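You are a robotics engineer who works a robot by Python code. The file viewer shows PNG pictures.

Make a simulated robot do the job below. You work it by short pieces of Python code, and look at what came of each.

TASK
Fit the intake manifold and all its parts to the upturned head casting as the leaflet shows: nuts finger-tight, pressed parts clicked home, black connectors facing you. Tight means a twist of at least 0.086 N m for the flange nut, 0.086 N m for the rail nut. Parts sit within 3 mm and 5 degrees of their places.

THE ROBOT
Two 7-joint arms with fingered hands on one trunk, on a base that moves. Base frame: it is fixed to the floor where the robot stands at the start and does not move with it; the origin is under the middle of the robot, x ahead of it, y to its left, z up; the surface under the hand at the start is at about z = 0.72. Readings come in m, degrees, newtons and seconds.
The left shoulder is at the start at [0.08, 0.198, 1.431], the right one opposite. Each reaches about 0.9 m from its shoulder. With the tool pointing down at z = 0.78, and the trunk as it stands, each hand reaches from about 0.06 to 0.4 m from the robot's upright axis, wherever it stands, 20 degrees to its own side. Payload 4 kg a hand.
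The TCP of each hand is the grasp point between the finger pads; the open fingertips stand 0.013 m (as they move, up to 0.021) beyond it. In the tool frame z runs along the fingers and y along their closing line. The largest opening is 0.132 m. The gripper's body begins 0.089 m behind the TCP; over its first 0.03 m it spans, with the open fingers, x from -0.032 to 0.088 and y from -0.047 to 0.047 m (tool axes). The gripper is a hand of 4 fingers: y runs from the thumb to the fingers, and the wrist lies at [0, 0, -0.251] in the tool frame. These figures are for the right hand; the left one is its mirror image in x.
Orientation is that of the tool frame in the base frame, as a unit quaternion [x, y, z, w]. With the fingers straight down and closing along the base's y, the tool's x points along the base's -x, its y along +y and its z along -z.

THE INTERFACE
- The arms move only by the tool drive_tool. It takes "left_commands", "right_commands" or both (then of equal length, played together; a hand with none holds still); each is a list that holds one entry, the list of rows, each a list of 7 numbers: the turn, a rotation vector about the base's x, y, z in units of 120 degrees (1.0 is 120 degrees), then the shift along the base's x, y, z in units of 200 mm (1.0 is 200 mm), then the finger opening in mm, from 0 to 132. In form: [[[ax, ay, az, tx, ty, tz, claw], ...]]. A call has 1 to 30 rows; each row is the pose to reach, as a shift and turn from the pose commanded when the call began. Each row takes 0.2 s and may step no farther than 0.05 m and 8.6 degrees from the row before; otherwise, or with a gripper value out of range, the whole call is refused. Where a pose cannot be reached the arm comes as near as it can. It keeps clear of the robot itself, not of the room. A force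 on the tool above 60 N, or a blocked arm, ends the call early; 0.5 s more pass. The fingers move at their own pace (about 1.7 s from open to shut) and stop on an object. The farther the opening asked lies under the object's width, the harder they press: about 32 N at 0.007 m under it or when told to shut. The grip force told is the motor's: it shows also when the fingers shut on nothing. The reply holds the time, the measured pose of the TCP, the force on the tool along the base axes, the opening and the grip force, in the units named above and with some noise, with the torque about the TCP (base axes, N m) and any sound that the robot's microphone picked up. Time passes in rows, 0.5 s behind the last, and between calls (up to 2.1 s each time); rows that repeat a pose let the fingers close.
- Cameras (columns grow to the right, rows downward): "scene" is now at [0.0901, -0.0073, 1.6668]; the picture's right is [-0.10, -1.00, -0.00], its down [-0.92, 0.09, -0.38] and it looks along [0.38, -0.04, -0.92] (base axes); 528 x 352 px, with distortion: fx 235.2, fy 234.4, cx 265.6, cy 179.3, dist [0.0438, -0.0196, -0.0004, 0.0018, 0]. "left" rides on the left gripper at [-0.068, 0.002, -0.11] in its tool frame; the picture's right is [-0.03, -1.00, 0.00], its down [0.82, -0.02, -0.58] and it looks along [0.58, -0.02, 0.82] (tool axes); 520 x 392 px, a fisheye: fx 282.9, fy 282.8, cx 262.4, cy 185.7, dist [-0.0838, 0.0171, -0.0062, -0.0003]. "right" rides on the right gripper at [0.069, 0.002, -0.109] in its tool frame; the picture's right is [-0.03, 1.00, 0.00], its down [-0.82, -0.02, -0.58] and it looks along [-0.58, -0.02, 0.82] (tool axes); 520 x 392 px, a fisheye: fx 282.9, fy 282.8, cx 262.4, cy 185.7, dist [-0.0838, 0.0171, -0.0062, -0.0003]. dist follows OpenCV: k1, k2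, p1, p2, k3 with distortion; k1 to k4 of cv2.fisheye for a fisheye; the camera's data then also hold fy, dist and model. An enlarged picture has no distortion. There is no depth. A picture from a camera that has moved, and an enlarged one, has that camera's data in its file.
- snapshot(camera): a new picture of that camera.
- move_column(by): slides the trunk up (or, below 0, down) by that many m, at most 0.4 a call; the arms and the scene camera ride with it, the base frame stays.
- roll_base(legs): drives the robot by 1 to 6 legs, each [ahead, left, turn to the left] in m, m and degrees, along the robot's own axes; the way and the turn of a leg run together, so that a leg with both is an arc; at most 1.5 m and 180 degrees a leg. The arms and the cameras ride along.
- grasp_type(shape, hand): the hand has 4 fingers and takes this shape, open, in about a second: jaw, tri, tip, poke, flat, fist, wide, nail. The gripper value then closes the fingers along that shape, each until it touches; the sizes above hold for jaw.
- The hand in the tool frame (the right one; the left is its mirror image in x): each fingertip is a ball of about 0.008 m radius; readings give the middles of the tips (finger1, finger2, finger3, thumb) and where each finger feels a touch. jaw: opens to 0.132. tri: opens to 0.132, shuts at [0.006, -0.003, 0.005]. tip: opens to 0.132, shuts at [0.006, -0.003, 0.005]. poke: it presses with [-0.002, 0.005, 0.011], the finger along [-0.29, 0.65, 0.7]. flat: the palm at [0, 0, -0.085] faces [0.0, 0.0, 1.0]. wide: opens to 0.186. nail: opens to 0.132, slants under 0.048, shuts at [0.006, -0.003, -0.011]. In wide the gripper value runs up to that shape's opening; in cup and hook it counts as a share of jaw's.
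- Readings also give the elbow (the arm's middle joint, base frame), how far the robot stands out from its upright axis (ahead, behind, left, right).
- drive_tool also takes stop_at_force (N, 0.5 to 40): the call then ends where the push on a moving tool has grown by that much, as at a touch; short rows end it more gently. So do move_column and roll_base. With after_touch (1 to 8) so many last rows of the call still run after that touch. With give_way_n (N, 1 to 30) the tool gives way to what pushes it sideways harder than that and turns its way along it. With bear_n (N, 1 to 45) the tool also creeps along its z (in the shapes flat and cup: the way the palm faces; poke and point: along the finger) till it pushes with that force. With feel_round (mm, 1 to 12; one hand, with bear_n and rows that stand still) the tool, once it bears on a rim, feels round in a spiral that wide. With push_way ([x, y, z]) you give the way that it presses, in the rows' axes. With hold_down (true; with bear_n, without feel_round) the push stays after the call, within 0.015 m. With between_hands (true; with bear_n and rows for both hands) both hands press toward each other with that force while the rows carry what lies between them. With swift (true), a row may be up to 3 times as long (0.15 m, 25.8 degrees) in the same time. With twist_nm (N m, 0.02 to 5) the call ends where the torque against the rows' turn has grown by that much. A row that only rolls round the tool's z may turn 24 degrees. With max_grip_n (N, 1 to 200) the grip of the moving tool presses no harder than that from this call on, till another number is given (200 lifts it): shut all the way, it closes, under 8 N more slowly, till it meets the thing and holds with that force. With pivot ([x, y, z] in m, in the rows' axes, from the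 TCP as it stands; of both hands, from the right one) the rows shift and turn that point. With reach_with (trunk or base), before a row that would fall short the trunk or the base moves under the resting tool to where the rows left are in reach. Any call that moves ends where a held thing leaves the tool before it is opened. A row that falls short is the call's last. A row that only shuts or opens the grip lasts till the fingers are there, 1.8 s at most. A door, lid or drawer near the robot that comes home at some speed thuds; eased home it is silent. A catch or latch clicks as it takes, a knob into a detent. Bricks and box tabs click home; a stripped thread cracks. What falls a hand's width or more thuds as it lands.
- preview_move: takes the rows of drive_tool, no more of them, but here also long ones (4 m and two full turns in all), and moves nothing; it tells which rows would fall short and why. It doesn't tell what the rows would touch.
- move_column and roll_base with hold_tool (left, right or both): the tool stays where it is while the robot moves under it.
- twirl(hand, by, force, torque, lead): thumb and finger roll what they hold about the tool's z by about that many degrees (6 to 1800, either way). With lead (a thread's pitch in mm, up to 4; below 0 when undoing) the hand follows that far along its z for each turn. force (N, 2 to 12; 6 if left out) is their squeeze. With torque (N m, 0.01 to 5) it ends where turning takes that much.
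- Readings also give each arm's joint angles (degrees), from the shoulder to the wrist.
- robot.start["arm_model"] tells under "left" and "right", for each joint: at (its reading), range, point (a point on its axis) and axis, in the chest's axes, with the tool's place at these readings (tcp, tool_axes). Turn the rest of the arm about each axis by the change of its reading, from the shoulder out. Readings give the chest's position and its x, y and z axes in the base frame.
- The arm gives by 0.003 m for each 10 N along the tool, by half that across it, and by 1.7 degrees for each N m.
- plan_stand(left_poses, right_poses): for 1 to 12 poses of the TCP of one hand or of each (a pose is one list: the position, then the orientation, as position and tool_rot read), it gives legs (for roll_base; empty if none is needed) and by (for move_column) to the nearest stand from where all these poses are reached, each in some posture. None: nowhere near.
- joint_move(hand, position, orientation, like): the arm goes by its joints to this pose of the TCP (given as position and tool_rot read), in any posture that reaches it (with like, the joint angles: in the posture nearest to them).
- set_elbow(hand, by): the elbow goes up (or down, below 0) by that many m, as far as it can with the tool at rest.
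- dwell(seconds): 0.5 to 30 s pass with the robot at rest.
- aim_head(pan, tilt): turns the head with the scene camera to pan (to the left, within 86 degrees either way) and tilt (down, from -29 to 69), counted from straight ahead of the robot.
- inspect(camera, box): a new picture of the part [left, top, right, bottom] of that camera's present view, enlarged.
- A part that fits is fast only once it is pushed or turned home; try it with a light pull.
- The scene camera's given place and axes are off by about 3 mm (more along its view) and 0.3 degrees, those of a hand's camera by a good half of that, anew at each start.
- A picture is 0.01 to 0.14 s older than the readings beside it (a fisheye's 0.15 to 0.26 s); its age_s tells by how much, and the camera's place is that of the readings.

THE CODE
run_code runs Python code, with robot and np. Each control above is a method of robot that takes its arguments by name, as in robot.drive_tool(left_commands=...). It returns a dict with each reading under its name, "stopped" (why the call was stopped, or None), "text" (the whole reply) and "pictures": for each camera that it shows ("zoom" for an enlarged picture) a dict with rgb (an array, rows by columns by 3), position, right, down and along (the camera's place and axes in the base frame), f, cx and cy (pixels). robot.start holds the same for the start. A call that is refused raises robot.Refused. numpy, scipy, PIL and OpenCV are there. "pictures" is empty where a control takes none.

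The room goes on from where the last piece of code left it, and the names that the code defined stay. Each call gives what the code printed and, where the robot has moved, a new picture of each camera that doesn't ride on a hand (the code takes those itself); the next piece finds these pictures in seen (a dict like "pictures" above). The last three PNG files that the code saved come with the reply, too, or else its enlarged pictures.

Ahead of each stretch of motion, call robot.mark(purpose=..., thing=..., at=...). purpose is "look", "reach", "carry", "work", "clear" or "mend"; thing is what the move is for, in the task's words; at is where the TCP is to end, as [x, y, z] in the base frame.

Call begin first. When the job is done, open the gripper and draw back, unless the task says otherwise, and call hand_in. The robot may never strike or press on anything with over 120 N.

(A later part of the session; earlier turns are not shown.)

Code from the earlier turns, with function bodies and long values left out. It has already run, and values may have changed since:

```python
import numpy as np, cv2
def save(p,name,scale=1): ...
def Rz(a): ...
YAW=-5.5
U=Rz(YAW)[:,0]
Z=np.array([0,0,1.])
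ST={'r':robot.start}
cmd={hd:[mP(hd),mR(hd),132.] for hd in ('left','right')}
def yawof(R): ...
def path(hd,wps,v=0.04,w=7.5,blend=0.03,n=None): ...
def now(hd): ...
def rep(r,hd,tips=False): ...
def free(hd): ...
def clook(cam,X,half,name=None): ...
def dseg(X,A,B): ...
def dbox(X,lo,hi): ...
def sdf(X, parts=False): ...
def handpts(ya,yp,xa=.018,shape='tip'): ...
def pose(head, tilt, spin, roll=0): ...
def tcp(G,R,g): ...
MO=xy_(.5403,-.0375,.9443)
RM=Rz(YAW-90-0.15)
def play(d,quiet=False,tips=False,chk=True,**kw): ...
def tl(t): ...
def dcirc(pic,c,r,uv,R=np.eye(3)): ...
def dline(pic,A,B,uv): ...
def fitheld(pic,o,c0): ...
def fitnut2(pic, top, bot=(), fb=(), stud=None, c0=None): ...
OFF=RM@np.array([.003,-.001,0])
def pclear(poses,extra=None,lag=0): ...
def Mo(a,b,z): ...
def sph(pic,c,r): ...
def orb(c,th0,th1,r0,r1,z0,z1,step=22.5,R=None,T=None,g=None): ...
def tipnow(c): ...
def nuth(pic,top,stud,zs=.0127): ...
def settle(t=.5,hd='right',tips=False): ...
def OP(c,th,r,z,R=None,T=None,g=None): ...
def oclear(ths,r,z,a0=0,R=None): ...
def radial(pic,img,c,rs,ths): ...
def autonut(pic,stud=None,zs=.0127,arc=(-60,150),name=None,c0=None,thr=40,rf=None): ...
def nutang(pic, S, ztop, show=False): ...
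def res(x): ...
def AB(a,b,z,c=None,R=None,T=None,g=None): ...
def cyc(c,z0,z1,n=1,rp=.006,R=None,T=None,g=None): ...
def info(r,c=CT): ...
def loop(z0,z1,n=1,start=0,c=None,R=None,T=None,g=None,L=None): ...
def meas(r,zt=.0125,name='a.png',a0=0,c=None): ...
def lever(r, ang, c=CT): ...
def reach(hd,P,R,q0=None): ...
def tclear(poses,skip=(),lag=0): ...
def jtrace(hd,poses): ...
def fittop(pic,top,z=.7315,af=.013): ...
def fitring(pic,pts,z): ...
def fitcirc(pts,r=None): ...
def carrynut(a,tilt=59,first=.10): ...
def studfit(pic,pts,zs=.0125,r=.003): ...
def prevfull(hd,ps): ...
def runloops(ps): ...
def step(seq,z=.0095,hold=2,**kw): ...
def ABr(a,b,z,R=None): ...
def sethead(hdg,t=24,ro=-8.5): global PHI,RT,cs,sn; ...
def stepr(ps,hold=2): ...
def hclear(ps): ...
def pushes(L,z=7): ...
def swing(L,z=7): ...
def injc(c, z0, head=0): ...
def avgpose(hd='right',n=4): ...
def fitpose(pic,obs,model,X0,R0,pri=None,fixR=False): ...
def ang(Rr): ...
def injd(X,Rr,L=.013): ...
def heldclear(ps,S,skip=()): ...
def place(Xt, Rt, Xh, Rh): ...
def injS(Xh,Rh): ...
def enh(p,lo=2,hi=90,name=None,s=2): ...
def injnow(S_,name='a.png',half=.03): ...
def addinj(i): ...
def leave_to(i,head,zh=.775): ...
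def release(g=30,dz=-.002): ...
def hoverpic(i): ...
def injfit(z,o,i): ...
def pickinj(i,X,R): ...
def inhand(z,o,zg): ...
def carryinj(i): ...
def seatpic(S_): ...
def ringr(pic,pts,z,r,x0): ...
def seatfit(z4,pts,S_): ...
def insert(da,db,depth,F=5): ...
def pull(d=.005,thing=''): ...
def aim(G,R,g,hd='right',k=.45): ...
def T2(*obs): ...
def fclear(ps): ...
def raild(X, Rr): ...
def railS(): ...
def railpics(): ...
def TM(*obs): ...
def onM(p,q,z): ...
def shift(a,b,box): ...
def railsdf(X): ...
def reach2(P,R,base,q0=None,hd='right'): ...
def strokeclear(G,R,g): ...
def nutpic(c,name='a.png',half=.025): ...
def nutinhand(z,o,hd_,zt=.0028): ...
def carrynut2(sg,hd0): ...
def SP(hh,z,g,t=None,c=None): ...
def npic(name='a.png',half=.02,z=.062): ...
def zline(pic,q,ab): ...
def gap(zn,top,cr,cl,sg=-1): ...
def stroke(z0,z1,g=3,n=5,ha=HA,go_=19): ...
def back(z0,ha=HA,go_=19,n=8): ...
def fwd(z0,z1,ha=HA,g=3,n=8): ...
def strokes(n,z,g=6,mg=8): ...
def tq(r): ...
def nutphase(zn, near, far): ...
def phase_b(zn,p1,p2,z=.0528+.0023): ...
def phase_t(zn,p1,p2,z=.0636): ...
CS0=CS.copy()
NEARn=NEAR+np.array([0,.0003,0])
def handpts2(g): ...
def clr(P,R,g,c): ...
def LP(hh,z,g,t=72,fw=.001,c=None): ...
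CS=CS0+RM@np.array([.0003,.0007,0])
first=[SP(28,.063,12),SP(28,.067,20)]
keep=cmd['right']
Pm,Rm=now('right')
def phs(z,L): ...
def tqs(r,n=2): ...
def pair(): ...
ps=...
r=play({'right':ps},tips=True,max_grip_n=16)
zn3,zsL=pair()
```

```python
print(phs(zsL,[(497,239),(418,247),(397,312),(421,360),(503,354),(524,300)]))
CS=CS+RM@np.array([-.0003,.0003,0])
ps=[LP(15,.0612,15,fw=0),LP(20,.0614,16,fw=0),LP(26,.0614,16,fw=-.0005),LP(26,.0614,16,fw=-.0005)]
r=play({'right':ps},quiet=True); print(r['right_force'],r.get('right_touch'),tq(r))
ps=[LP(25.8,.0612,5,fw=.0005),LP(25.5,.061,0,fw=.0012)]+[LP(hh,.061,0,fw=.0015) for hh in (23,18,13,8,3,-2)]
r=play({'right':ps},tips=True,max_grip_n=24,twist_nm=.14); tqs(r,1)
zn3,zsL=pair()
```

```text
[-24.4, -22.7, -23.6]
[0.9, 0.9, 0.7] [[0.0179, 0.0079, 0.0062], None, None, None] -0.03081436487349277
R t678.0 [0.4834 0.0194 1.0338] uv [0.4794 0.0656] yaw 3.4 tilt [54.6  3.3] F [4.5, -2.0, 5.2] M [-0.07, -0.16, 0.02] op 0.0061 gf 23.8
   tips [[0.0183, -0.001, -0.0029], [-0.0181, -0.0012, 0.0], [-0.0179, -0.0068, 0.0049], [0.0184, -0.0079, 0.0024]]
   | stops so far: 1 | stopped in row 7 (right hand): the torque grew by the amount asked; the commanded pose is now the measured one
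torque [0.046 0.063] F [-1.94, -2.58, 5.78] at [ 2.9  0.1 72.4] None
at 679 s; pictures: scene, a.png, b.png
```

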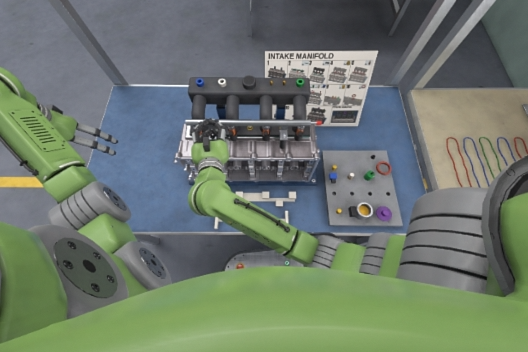

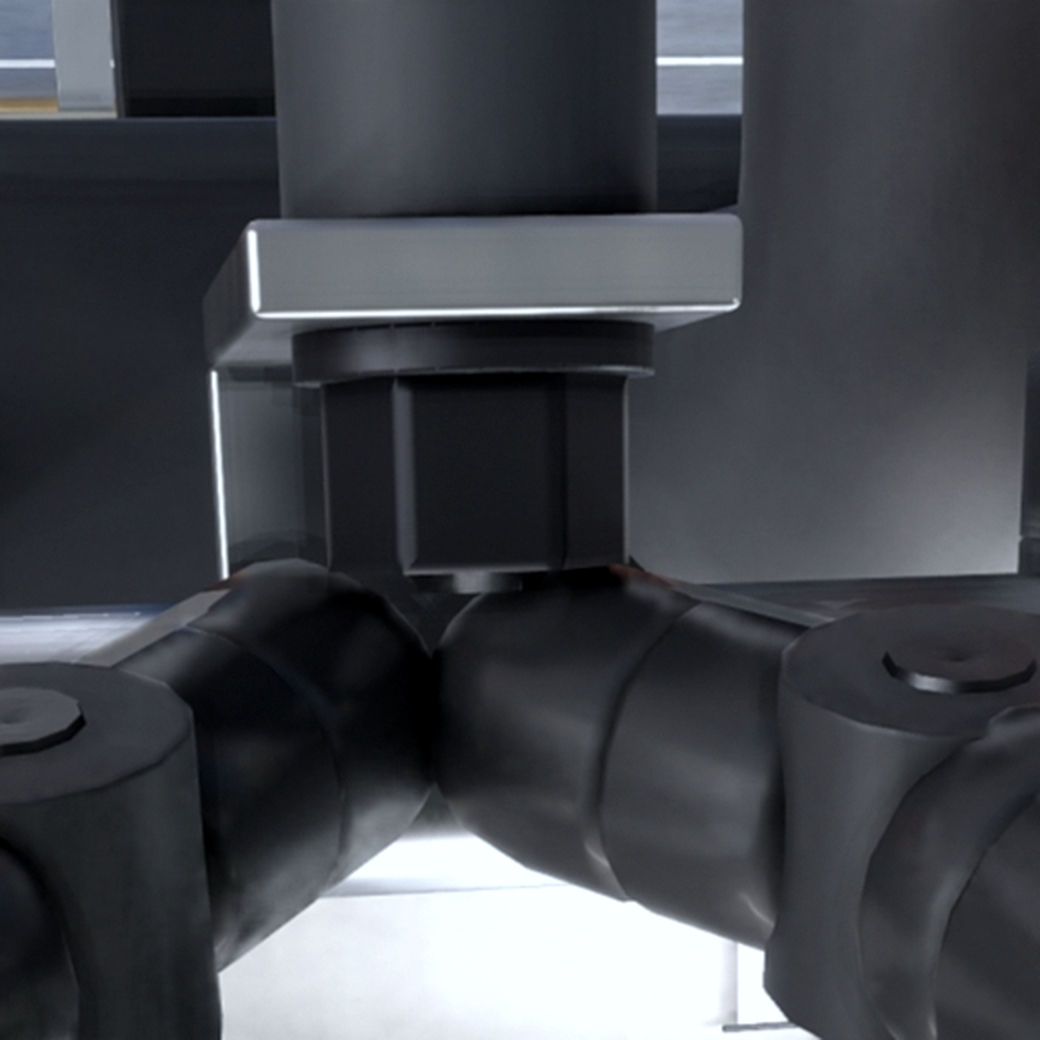

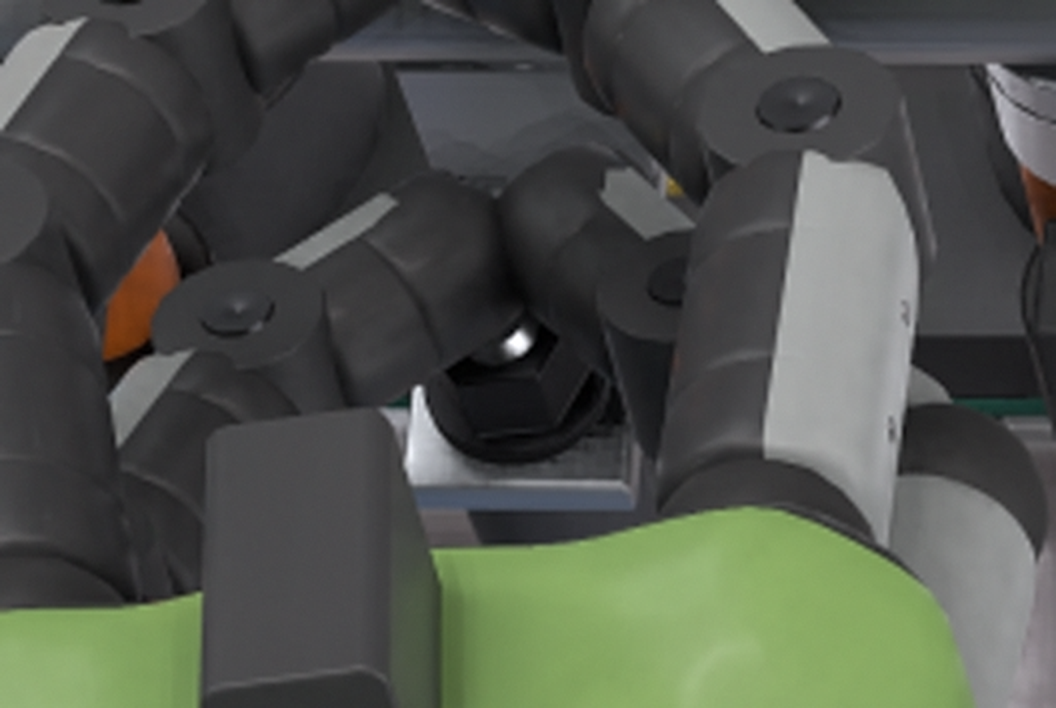

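```python
robot.mark(purpose='mend',thing='first rail nut',at=LP(26,.061,0)[0].tolist())
ps=[LP(9,.075,4,fw=-.001),LP(9,.075,17,fw=-.002),LP(15,.070,17,fw=-.002),LP(21,.065,17,fw=-.0015),LP(26,.0615,17,fw=-.001)]+[LP(26,.0612,17,fw=-.001)]*2
r=play({'right':ps},quiet=True); print(r['right_force'],r.get('right_touch'),tq(r))
zn3,zsL=pair(); save(zsL,'c.png',2)
robot.mark(purpose='work',thing='first rail nut',at=LP(0,.061,0)[0].tolist())
ps=[LP(26,.061,8,fw=0),LP(26.1,.0595,6,fw=.0005),LP(26,.058,4,fw=.001),LP(26,.0575,0,fw=.0012),LP(26.1,.0575,0,fw=.0012),LP(26,.0575,0,fw=.0012)]
r=play({'right':ps},tips=True,max_grip_n=16); tqs(r,1)
zn3,zsL2=pair()
```

```text
[0.6, -0.9, 1.4] [[0.0247, 0.0147, 0.0061], None, None, None] 0.005154954739723442
R t682.5 [0.4711 0.0199 1.0243] uv [0.467 0.065] yaw 20.9 tilt [50.9 19.4] F [-13.5, -2.8, 9.3] M [-0.06, 0.25, -0.02] op 0.0074 gf 5.6
   tips [[0.0176, 0.0024, -0.0007], [-0.0186, 0.0068, 0.0054], [-0.0178, -0.0054, 0.0047], [0.0177, -0.0131, 0.004]]
   | right_touch: [[0.0156, -0.0009, 0.0049], -, -, -] | stops so far: 1
torque [-0.009  0.021] F [-12.86, -2.71, 7.8] at [ 2.1 -9.8 61.2] [[0.0167, -0.0019, 0.0059], None, None, None]
at 683 s; pictures: scene, c.png, a.png, b.png
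```

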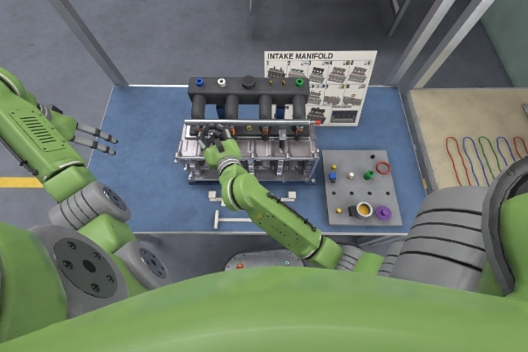

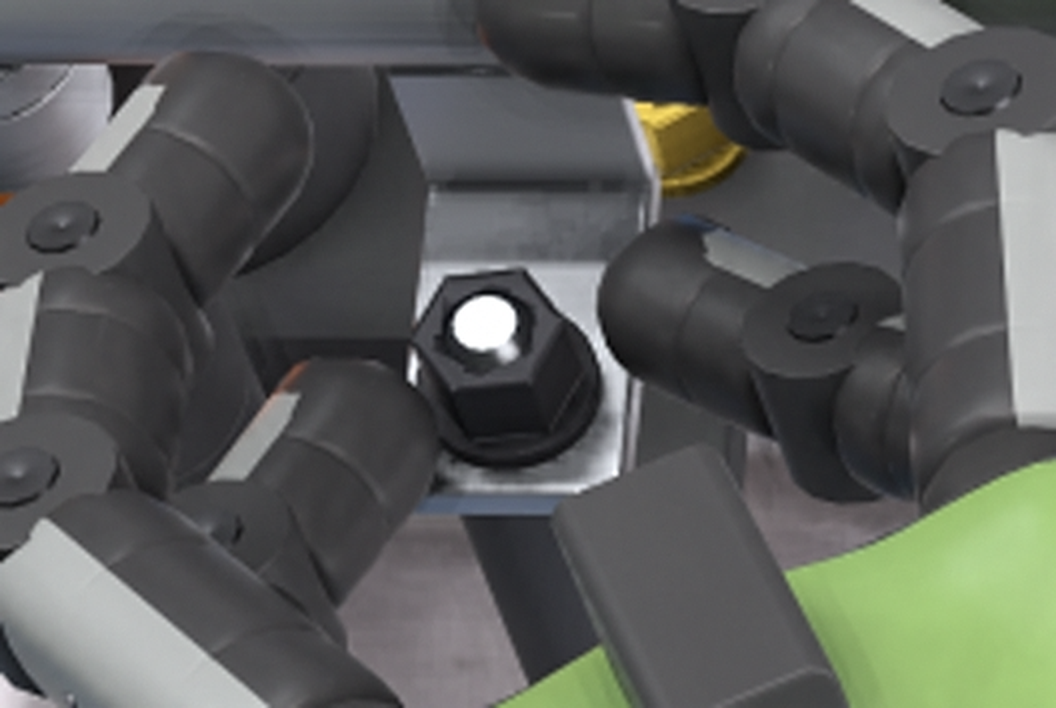

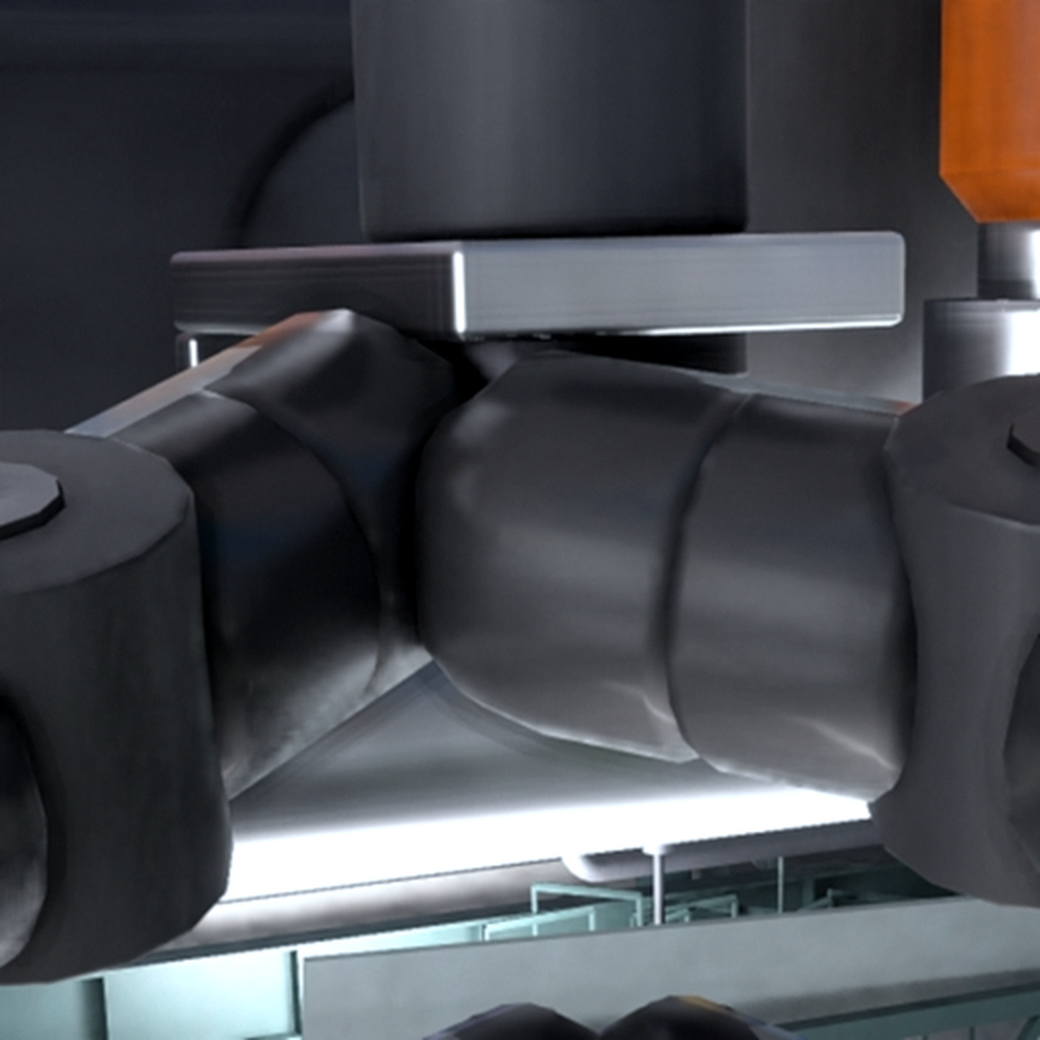

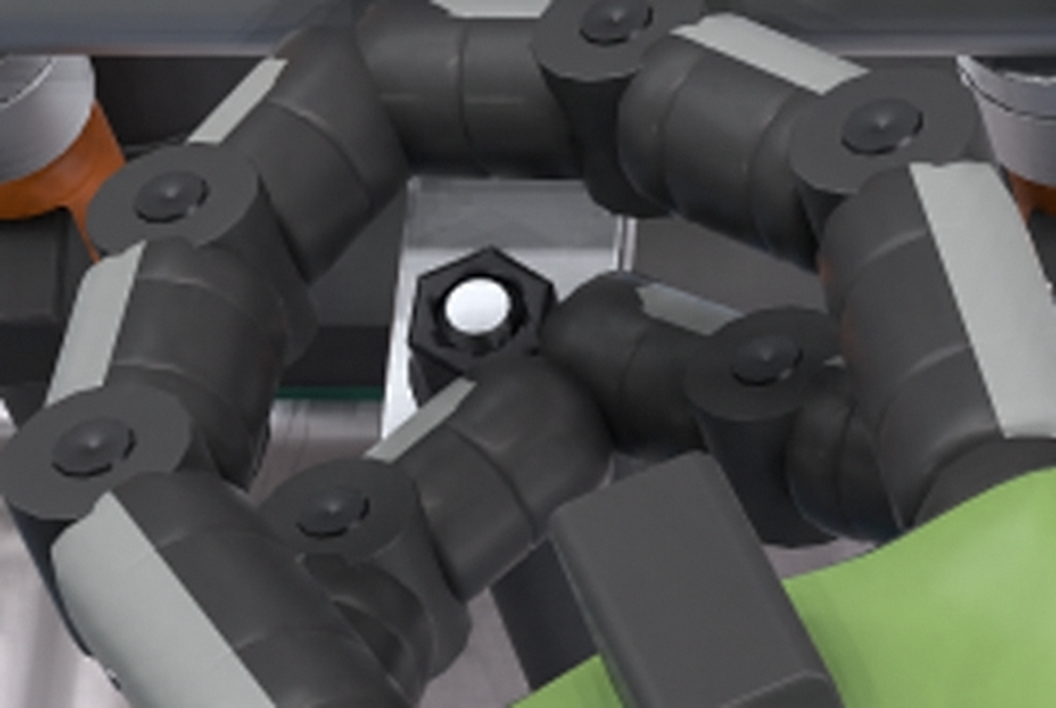

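```python
print('before',phs(zsL,[(526,268),(444,274),(411,338),(449,384),(528,380),(560,318)]),'now',phase_t(zsL2,(411,345),(556,283)),phase_t(zsL2,(414,280),(414,345)))
robot.mark(purpose='mend',thing='first rail nut',at=LP(26,.064,18,fw=-.018)[0].tolist())
ps=[LP(26,.061,0,fw=-.008),LP(26,.064,0,fw=-.017),LP(26,.064,18,fw=-.019),LP(26,.064,18,fw=-.019),LP(26,.064,18,fw=-.019)]
r=play({'right':ps},tips=True)
print('cmd-meas',(cmd['right'][0]-now('right')[0])@RM*1e3)
zn3,zsL=pair()
```

```text
before [-25.8, -22.7, -20.9] now -2.4 5.0
R t684.6 [0.4612 0.0142 1.025 ] uv [0.4577 0.0583] yaw 20.8 tilt [50.9 19.3] F [-0.5, -1.5, -0.3] M [-0.04, 0.01, 0.01] op 0.0183 gf 0.1
   tips [[0.0174, 0.0154, 0.0045], [-0.018, 0.0157, 0.0051], [-0.0179, -0.0164, 0.0048], [0.0184, -0.0156, 0.0045]]
   | right_mean force: [0.09, -0.05, 0.21] | stops so far: 1
cmd-meas [-0.6003  2.2317  2.0013]
at 685 s; pictures: scene, a.png, b.png
```

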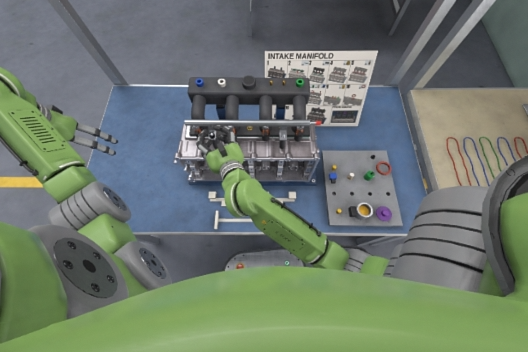

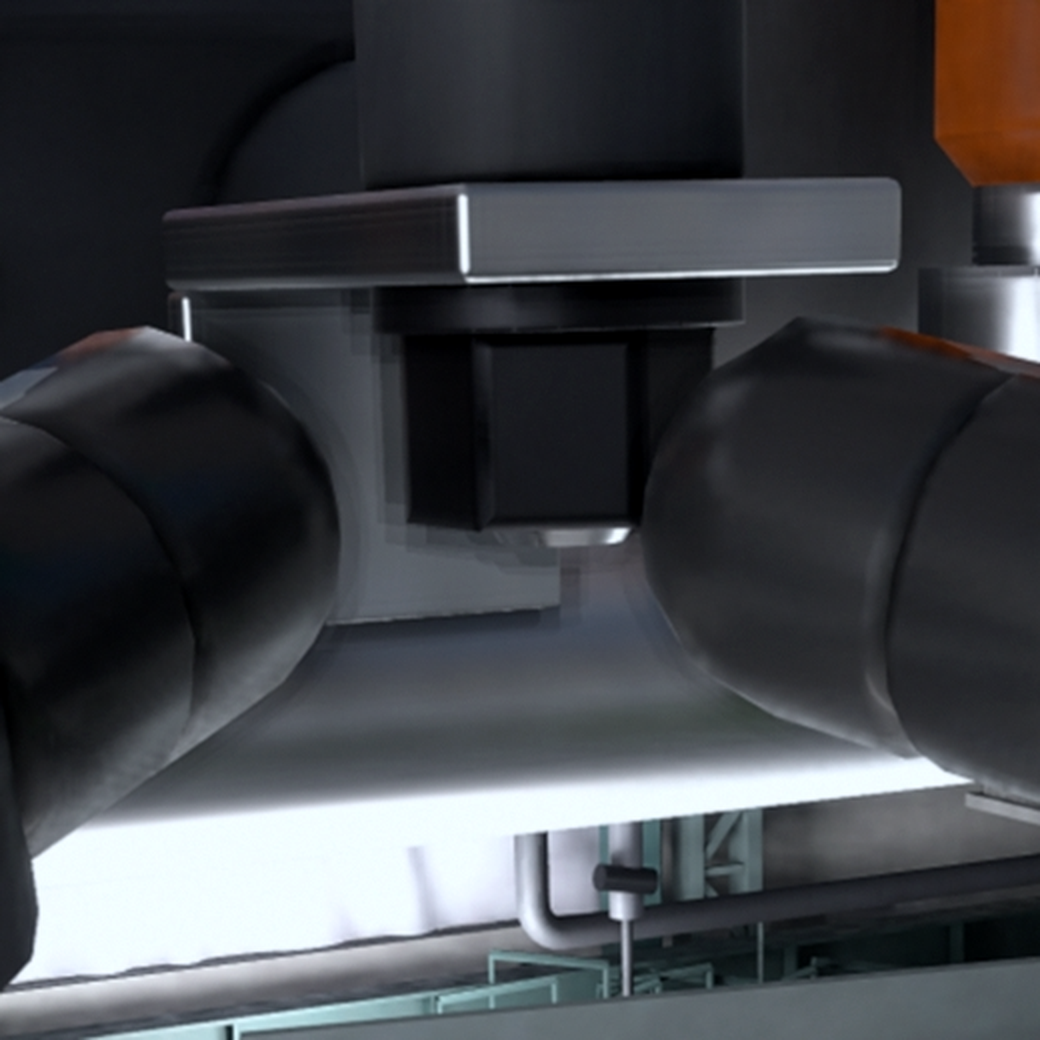

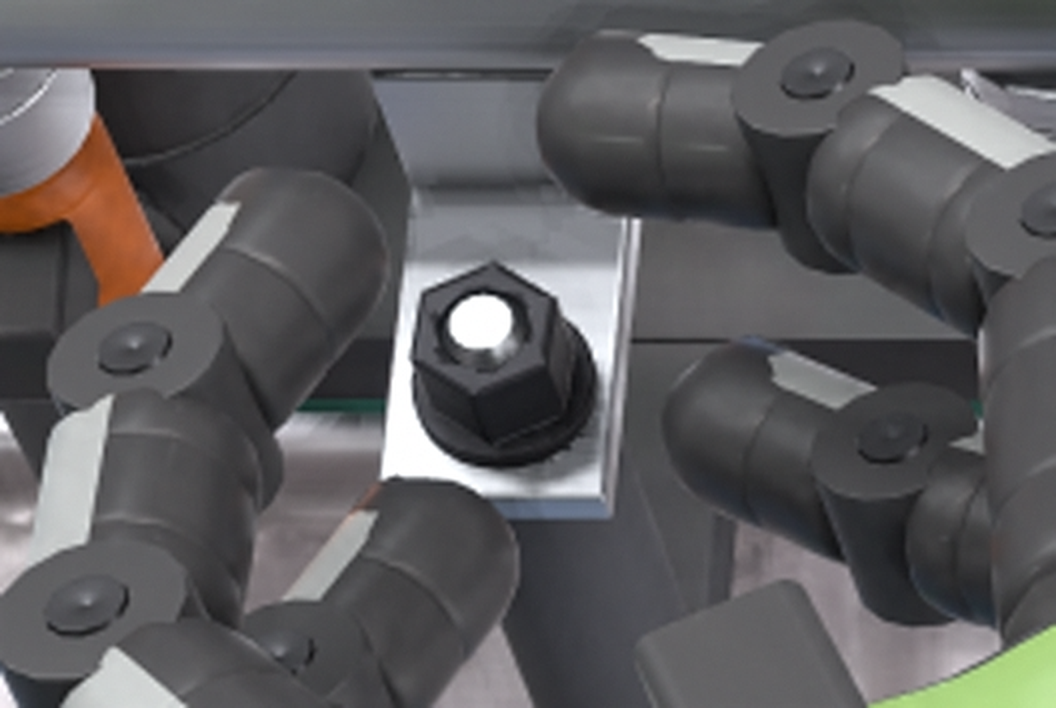

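```python
print(phs(zsL,[(494,260),(421,292),(412,360),(476,394),(549,363),(558,296)]))
free('right')
Pc,Rcl,_=SP(-2,.088,30); Pc=Pc-U*.02
ps=path('right',[(Pc,Rcl,30)],v=.02,w=8)
print([clr(*p_,CS)[0] for p_ in ps],clr(Pc,Rcl,132,CS))
r=play({'right':ps},quiet=True)
r=robot.grasp_type(shape='nail',hand='right'); ST['r']=r; cmd['right'][2]=132.; rep(r,'right',True)
NAILF=np.array([-.018,.0003,-.011+.0083])
def NP(hh,z,g,t=28,c=None,fw=0):
    R=pose(hh,t,0); return (tcp((CS if c is None else c)+Z*z+Rz(YAW+hh)[:,0]*fw,R,NAILF),R,g)
P1,R1,_=NP(-2,.072,18)
ps=[(Pc,Rcl,g) for g in (110,90,70)]; ps=[(Pc+(P1-Pc)*s*np.array([1,1,0])+Z*0.0,Rcl,g) for s,g in ((.1,112),(.3,92),(.5,72),(.7,54),(.9,38),(1,26))]+[(P1+Z*(Pc[2]-P1[2])*.5,R1,19),(P1,R1,18),(P1,R1,18),(P1,R1,18)]
print([round(float(((p_[0]+p_[1]@NAILF)-CS)[2]),4) for p_ in ps])
def nclr(P,R,g):
    yt=g/2000+.008; H=handpts(yt,yt,-.018,'nail' if g<48 else 'tip'); W=(H[:,:3]@R.T+P-OFF-MO)@RM; Y=W.copy(); Y[:,0]=np.abs(Y[:,0]); o=sdf(W,True); o.pop('rail'); o.pop('post')
    o['tube']=dseg(W,np.array([-.18,-.0355,.0765]),np.array([.215,-.0355,.0765]))-.0096; o['leg']=dbox(Y,(.096,-.046,.05),(.1185,-.043,.076)); o['tab']=dbox(Y,(.0965,-.0765,.0493),(.1195,-.044,.0528))
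    d={k:round(float((v-H[:,3]).min())*1e3,1) for k,v in o.items()}; return sorted(d.items(),key=lambda kv:kv[1])[:2]
print([nclr(*p_)[0] for p_ in ps],[(hh,nclr(*NP(hh,.058,16))) for hh in (30,20,-20,-30)])
```

```text
[-1.8, -1.6, -1.8]
[('tab', 7.7), ('tab', 9.5), ('tab', 12.3), ('tab', 15.4), ('tab', 20.2), ('tube', 25.2), ('tab', 26.2), ('tab', 25.6)] [('tube', 26.8), ('inj0', 38.4), ('inj1', 42.3)]
R t687.5 [0.4411 0.0248 1.0266] uv [0.4367 0.0669] yaw -7.3 tilt [28.6 -3.6] F [-0.1, -1.0, -0.2] M [0.0, 0.0, 0.01] op 0.1219 gf 0.1
   tips [[0.0179, 0.0729, 0.0053], [-0.0175, 0.0728, 0.0059], [-0.0181, -0.0732, 0.0052], [0.0182, -0.0732, 0.0047]]
   | stops so far: 1
[0.0947, 0.0947, 0.0947, 0.0947, 0.0947, 0.0947, 0.0831, 0.072, 0.072, 0.072]
[('tube', 27.4), ('tube', 23.2), ('tube', 19.0), ('tube', 14.9), ('tube', 24.7), ('tube', 23.0), ('tube', 16.6), ('tube', 13.8), ('tube', 13.8), ('tube', 13.8)] [(30, [('tube', -3.1), ('tab', 4.5)]), (20, [('tube', 3.3), ('tab', 4.6)]), (-20, [('tube', 3.7), ('tab', 4.9)]), (-30, [('tube', -2.7), ('tab', 4.6)])]
at 688 s; pictures: scene
```

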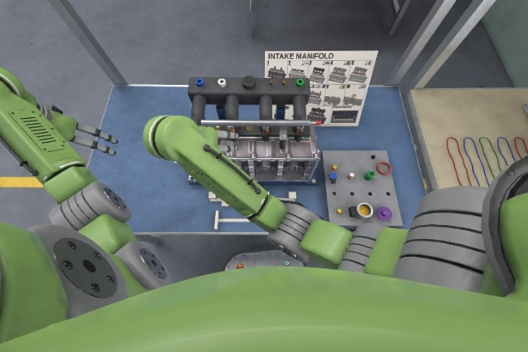

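```python
robot.mark(purpose='work',thing='first rail nut',at=NP(-2,.058,0)[0].tolist())
P1,R1,_=NP(-2,.069,18,t=32)
ps=ps[:6]+[(P1+Z*.011,R1,19),(P1,R1,18),(P1,R1,18),(P1,R1,18)]
r=play({'right':ps},tips=True)
zn3=npic('a.png',half=.028,z=.066); Pm,Rm=now('right'); print((Pm+Rm@NAILF-CS)@RM*1e3,(cmd['right'][0]-Pm)@RM*1e3)
zsL=clook('scene',CS+Z*.065,.05,'b.png')
```

```text
R t690.1 [0.4663 0.0221 1.0006] uv [0.4621 0.0667] yaw -7.5 tilt [30.1 -4.2] F [-0.5, -0.7, -0.9] M [-0.03, 0.03, -0.02] op 0.0197 gf 0.0
   tips [[0.018, 0.0158, -0.0112], [-0.0178, 0.0164, -0.0109], [-0.0178, -0.016, -0.0113], [0.0179, -0.0176, -0.012]]
   | right_mean force: [0.08, -0.14, -0.06] | stops so far: 1
[ 0.6132 -0.2704 68.1482] [-0.6735  0.2673  0.8561]
at 690 s; pictures: scene, a.png, b.png
```

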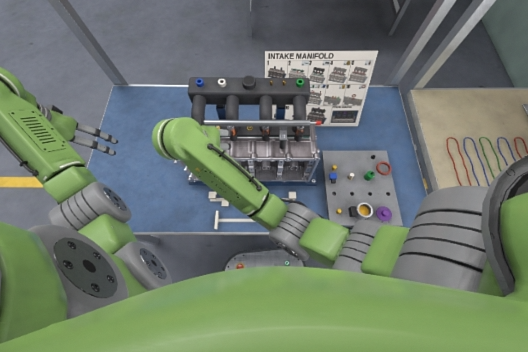

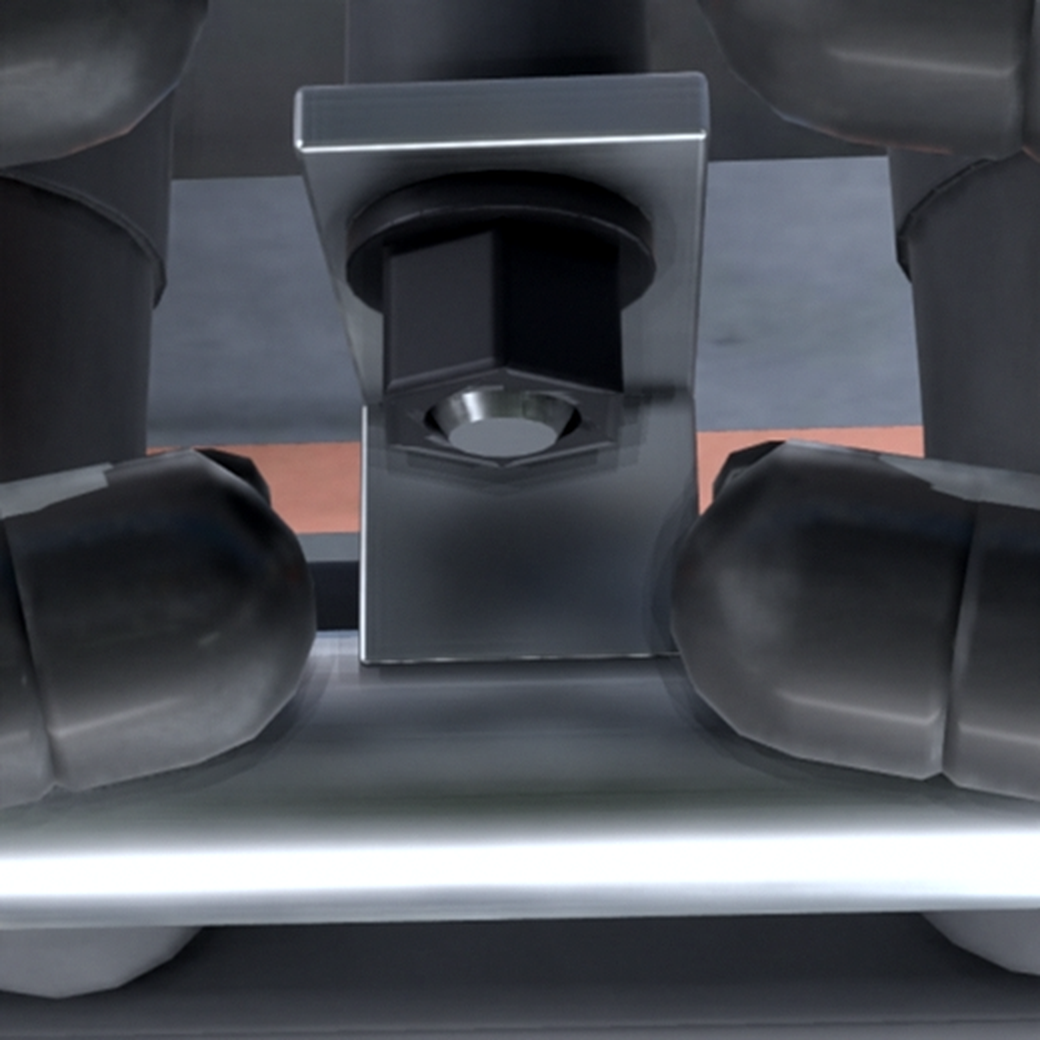

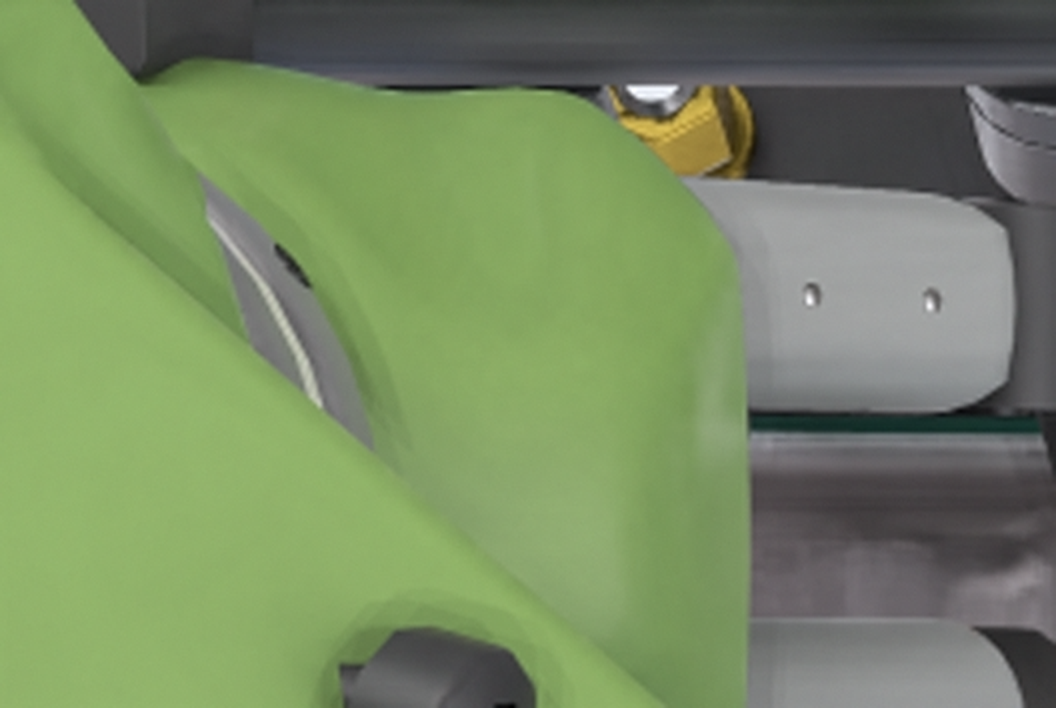

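```python
TN=32
def NQ(hh,z,g,fw=.0005): return NP(hh,z,g,t=TN,fw=fw)
ps=[NQ(-2,.064,18),NQ(-2,.0595,18),NQ(-2,.0585,18),NQ(-2,.0585,18),NQ(-2,.0585,18)]
r=play({'right':ps},quiet=True); print(r['right_force'],r.get('right_touch'))
zn2=npic('b.png',half=.022,z=.060)
r=play({'right':[NQ(-2,.0583,8),NQ(-2.1,.058,2),NQ(-2,.0575,0),NQ(-2.1,.0575,0),NQ(-2.1,.0575,0),NQ(-2.1,.0575,0)]},tips=True,max_grip_n=16)
def tqs(r,n=2):
    T=[tq(r)]
    for k in range(n): r=robot.dwell(seconds=.5); ST['r']=r; T.append(tq(r))
    Pm,Rm=now('right'); print('torque',np.round(T,3),'mean %.3f'%np.mean(T),'F',r.get('right_mean force'),'at',np.round((Pm+Rm@NAILF-CS)@RM*1e3,1),'head %.1f'%(yawof(Rm)-YAW),r.get('right_touch')); return T
tqs(r,0); zn3=npic('a.png',half=.022,z=.060)
```

```text
[-0.6, -0.3, -0.6] None
R t693.1 [0.4658 0.023  0.9911] uv [0.4615 0.0676] yaw -7.4 tilt [30.2 -4.1] F [1.5, 3.4, 1.7] M [-0.02, -0.03, 0.02] op 0.0072 gf 16.4
   tips [[0.0176, 0.0049, -0.0156], [-0.018, 0.0136, -0.0119], [-0.0178, -0.0115, -0.0116], [0.0177, -0.0069, -0.0155]]
   | right_mean force: [1.02, 2.04, 1.53] | right_touch: [-, [-0.0163, 0.007, -0.0051], [-0.0194, -0.0061, -0.0056], -] | stops so far: 1
torque [-0.012] mean -0.012 F [1.02, 2.04, 1.53] at [-0.3 -0.9 58.6] head -1.9 [None, [-0.0163, 0.007, -0.0051], [-0.0194, -0.0061, -0.0056], None]
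at 694 s; pictures: scene, b.png, a.png
```

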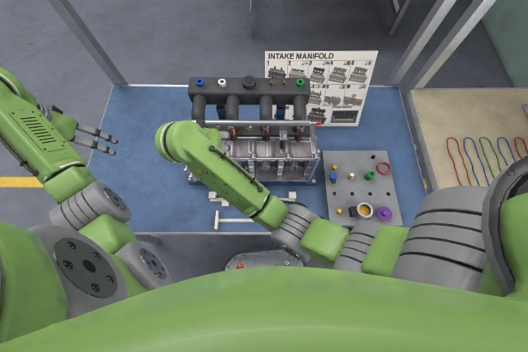

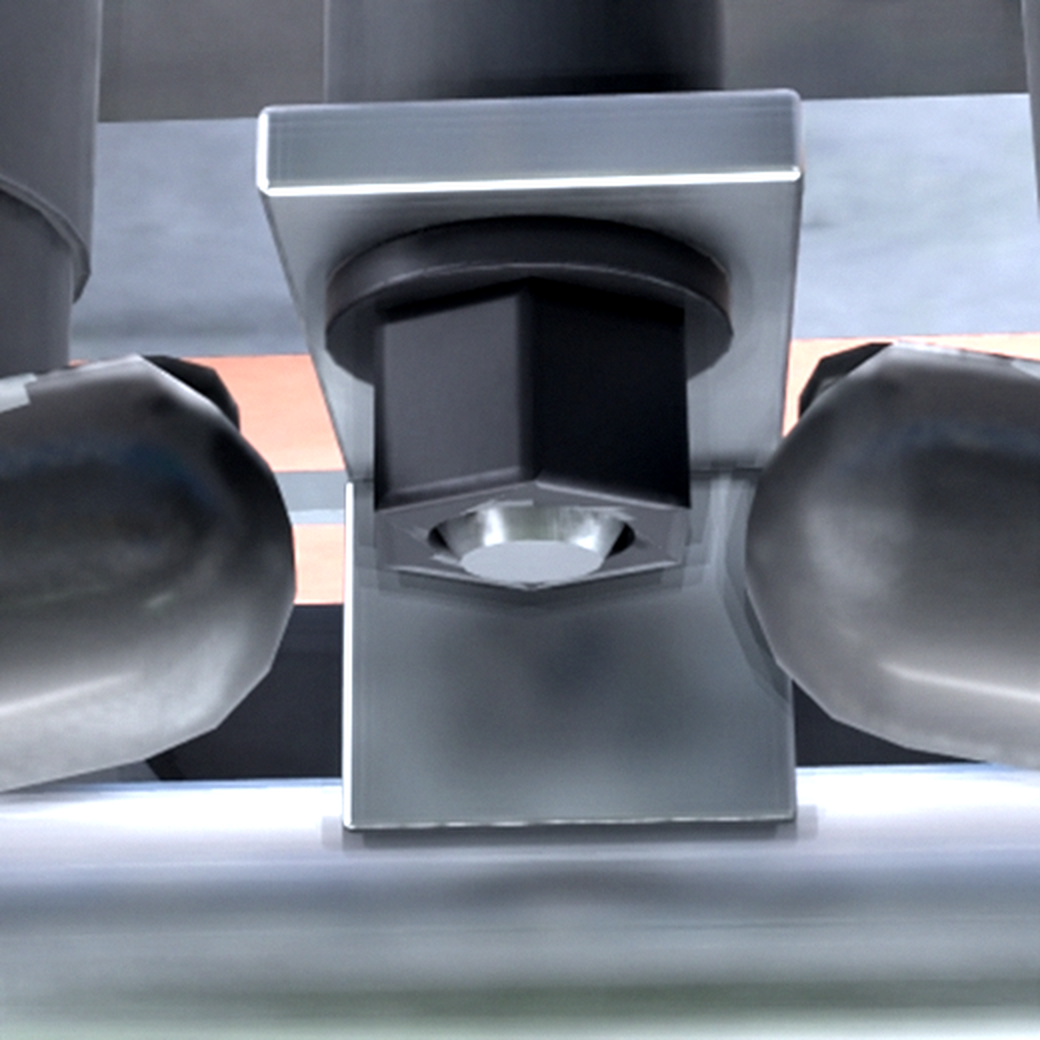

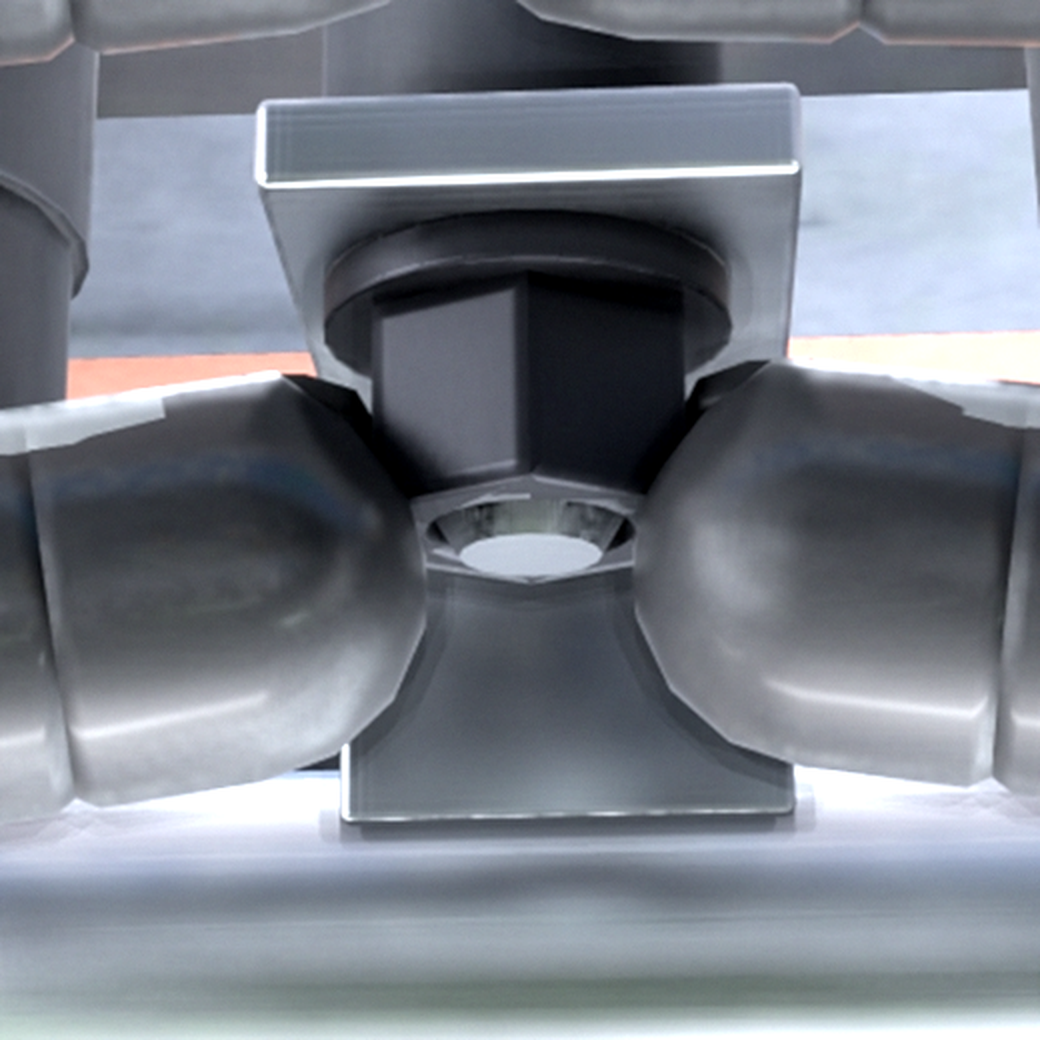

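```python
def turn(h0,h1,z=.0575,st=5,**kw):
    n=max(int(np.ceil(abs(h1-h0)/st)),1); ps=[NQ(hh,z,0) for hh in np.linspace(h0,h1,n+1)[1:]]
    r=play({'right':ps+[ps[-1]]*2},quiet=True,**kw); print('gf',r['right_gripper_force'],r['stopped'] or '',[l for l in r['text'].split('\n') if 'heard' in l]); return r
r=turn(-2,-13,max_grip_n=20); tqs(r,1); zn2=npic('b.png',half=.022,z=.060)
r=turn(-13,-23); tqs(r,2); zn3=npic('a.png',half=.022,z=.060)
```

```text
gf 19.6  []
torque [0.02  0.017] mean 0.019 F [0.92, 0.65, 2.73] at [-0.4 -0.2 59.4] head -13.0 [None, [-0.0183, 0.0068, -0.0056], [-0.0185, -0.0058, -0.0061], None]
gf 20.1  []
torque [0.046 0.032 0.035] mean 0.038 F [-1.02, 0.78, 2.73] at [ 0.6 -1.3 58.4] head -23.1 [None, [-0.0183, 0.007, -0.0059], [-0.0167, -0.0057, -0.0065], None]
at 702 s; pictures: scene, b.png, a.png
```

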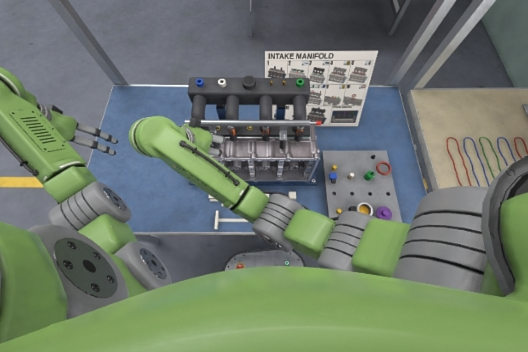

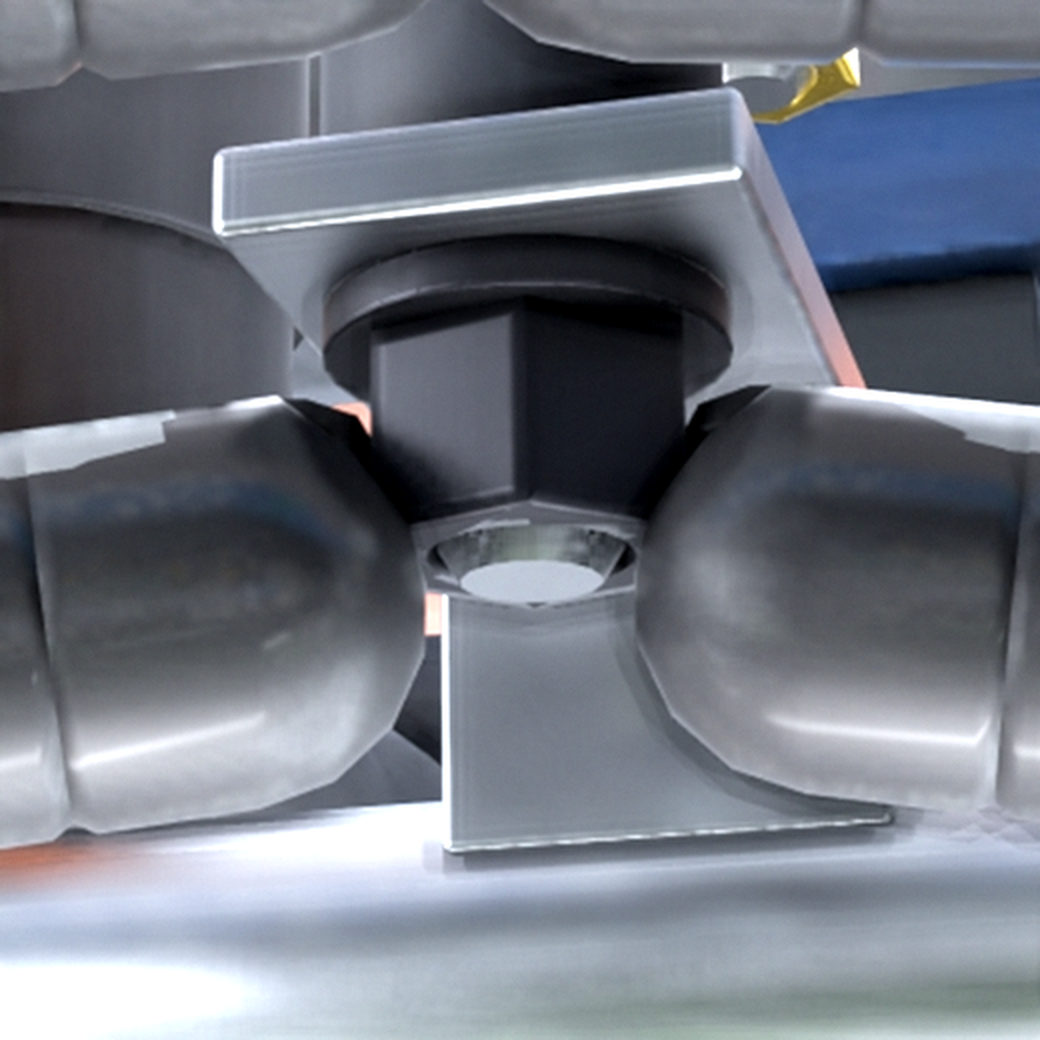

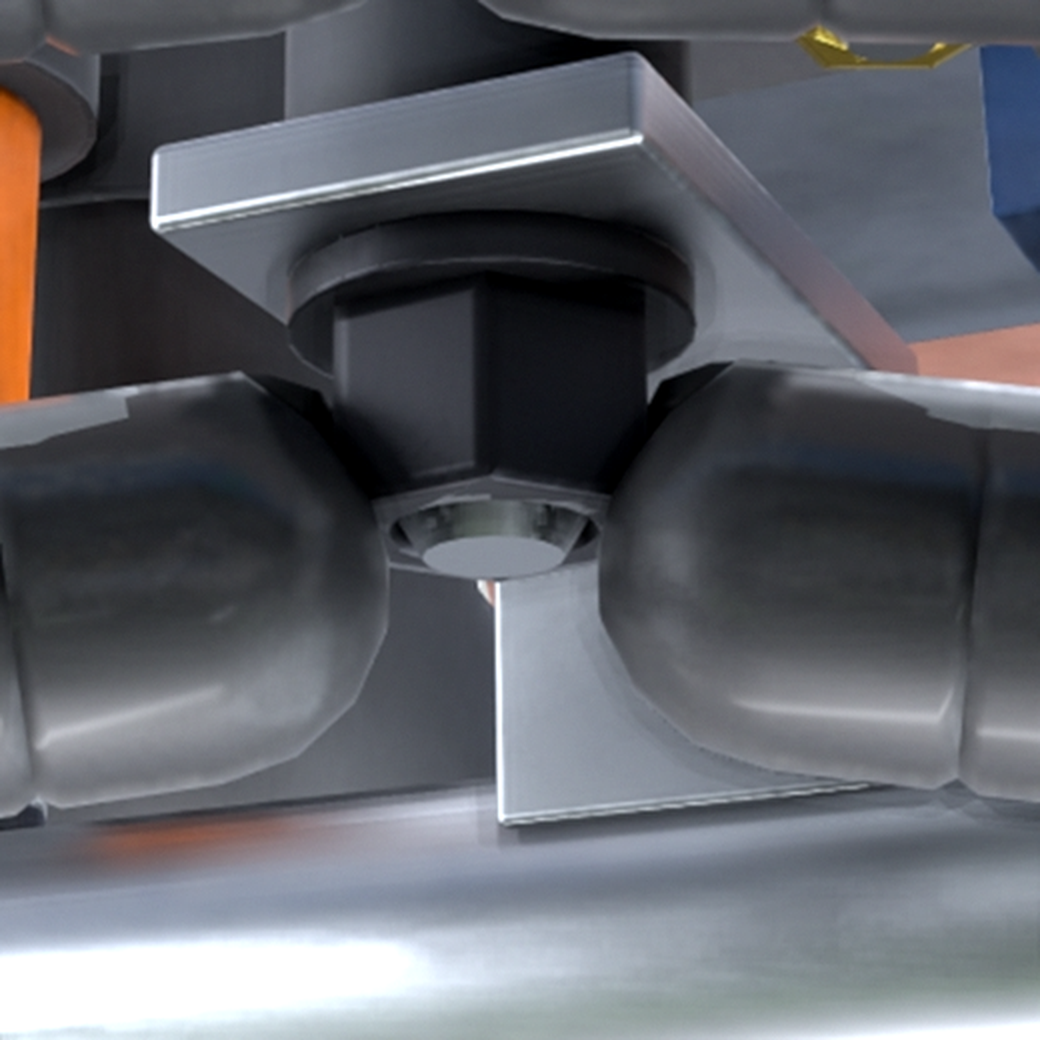

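```python
r=turn(-23,-28); tqs(r,0)
ps=[NQ(-27.5,.058,10,fw=0),NQ(-26,.0585,17,fw=-.001)]+[NQ(hh,.059,18,fw=-.0005) for hh in np.linspace(-26,27,8)[1:]]+[NQ(27,.0585,17,fw=0)]*3
r=play({'right':ps},quiet=True); print(r['right_force'],r.get('right_touch')); Pm,Rm=now('right'); print((Pm+Rm@NAILF-CS)@RM*1e3)
zn2=npic('b.png',half=.022,z=.060)
```

```text
gf 20.2  []
torque [0.061] mean 0.061 F [-1.5, -0.02, 2.65] at [ 0.5 -2.3 59.7] head -28.0 [None, [-0.0197, 0.0067, -0.0056], [-0.0167, -0.0057, -0.0059], None]
[-0.5, 0.7, 0.5] None
[ 0.9575 -1.3428 59.3681]
at 708 s; pictures: scene, b.png
```

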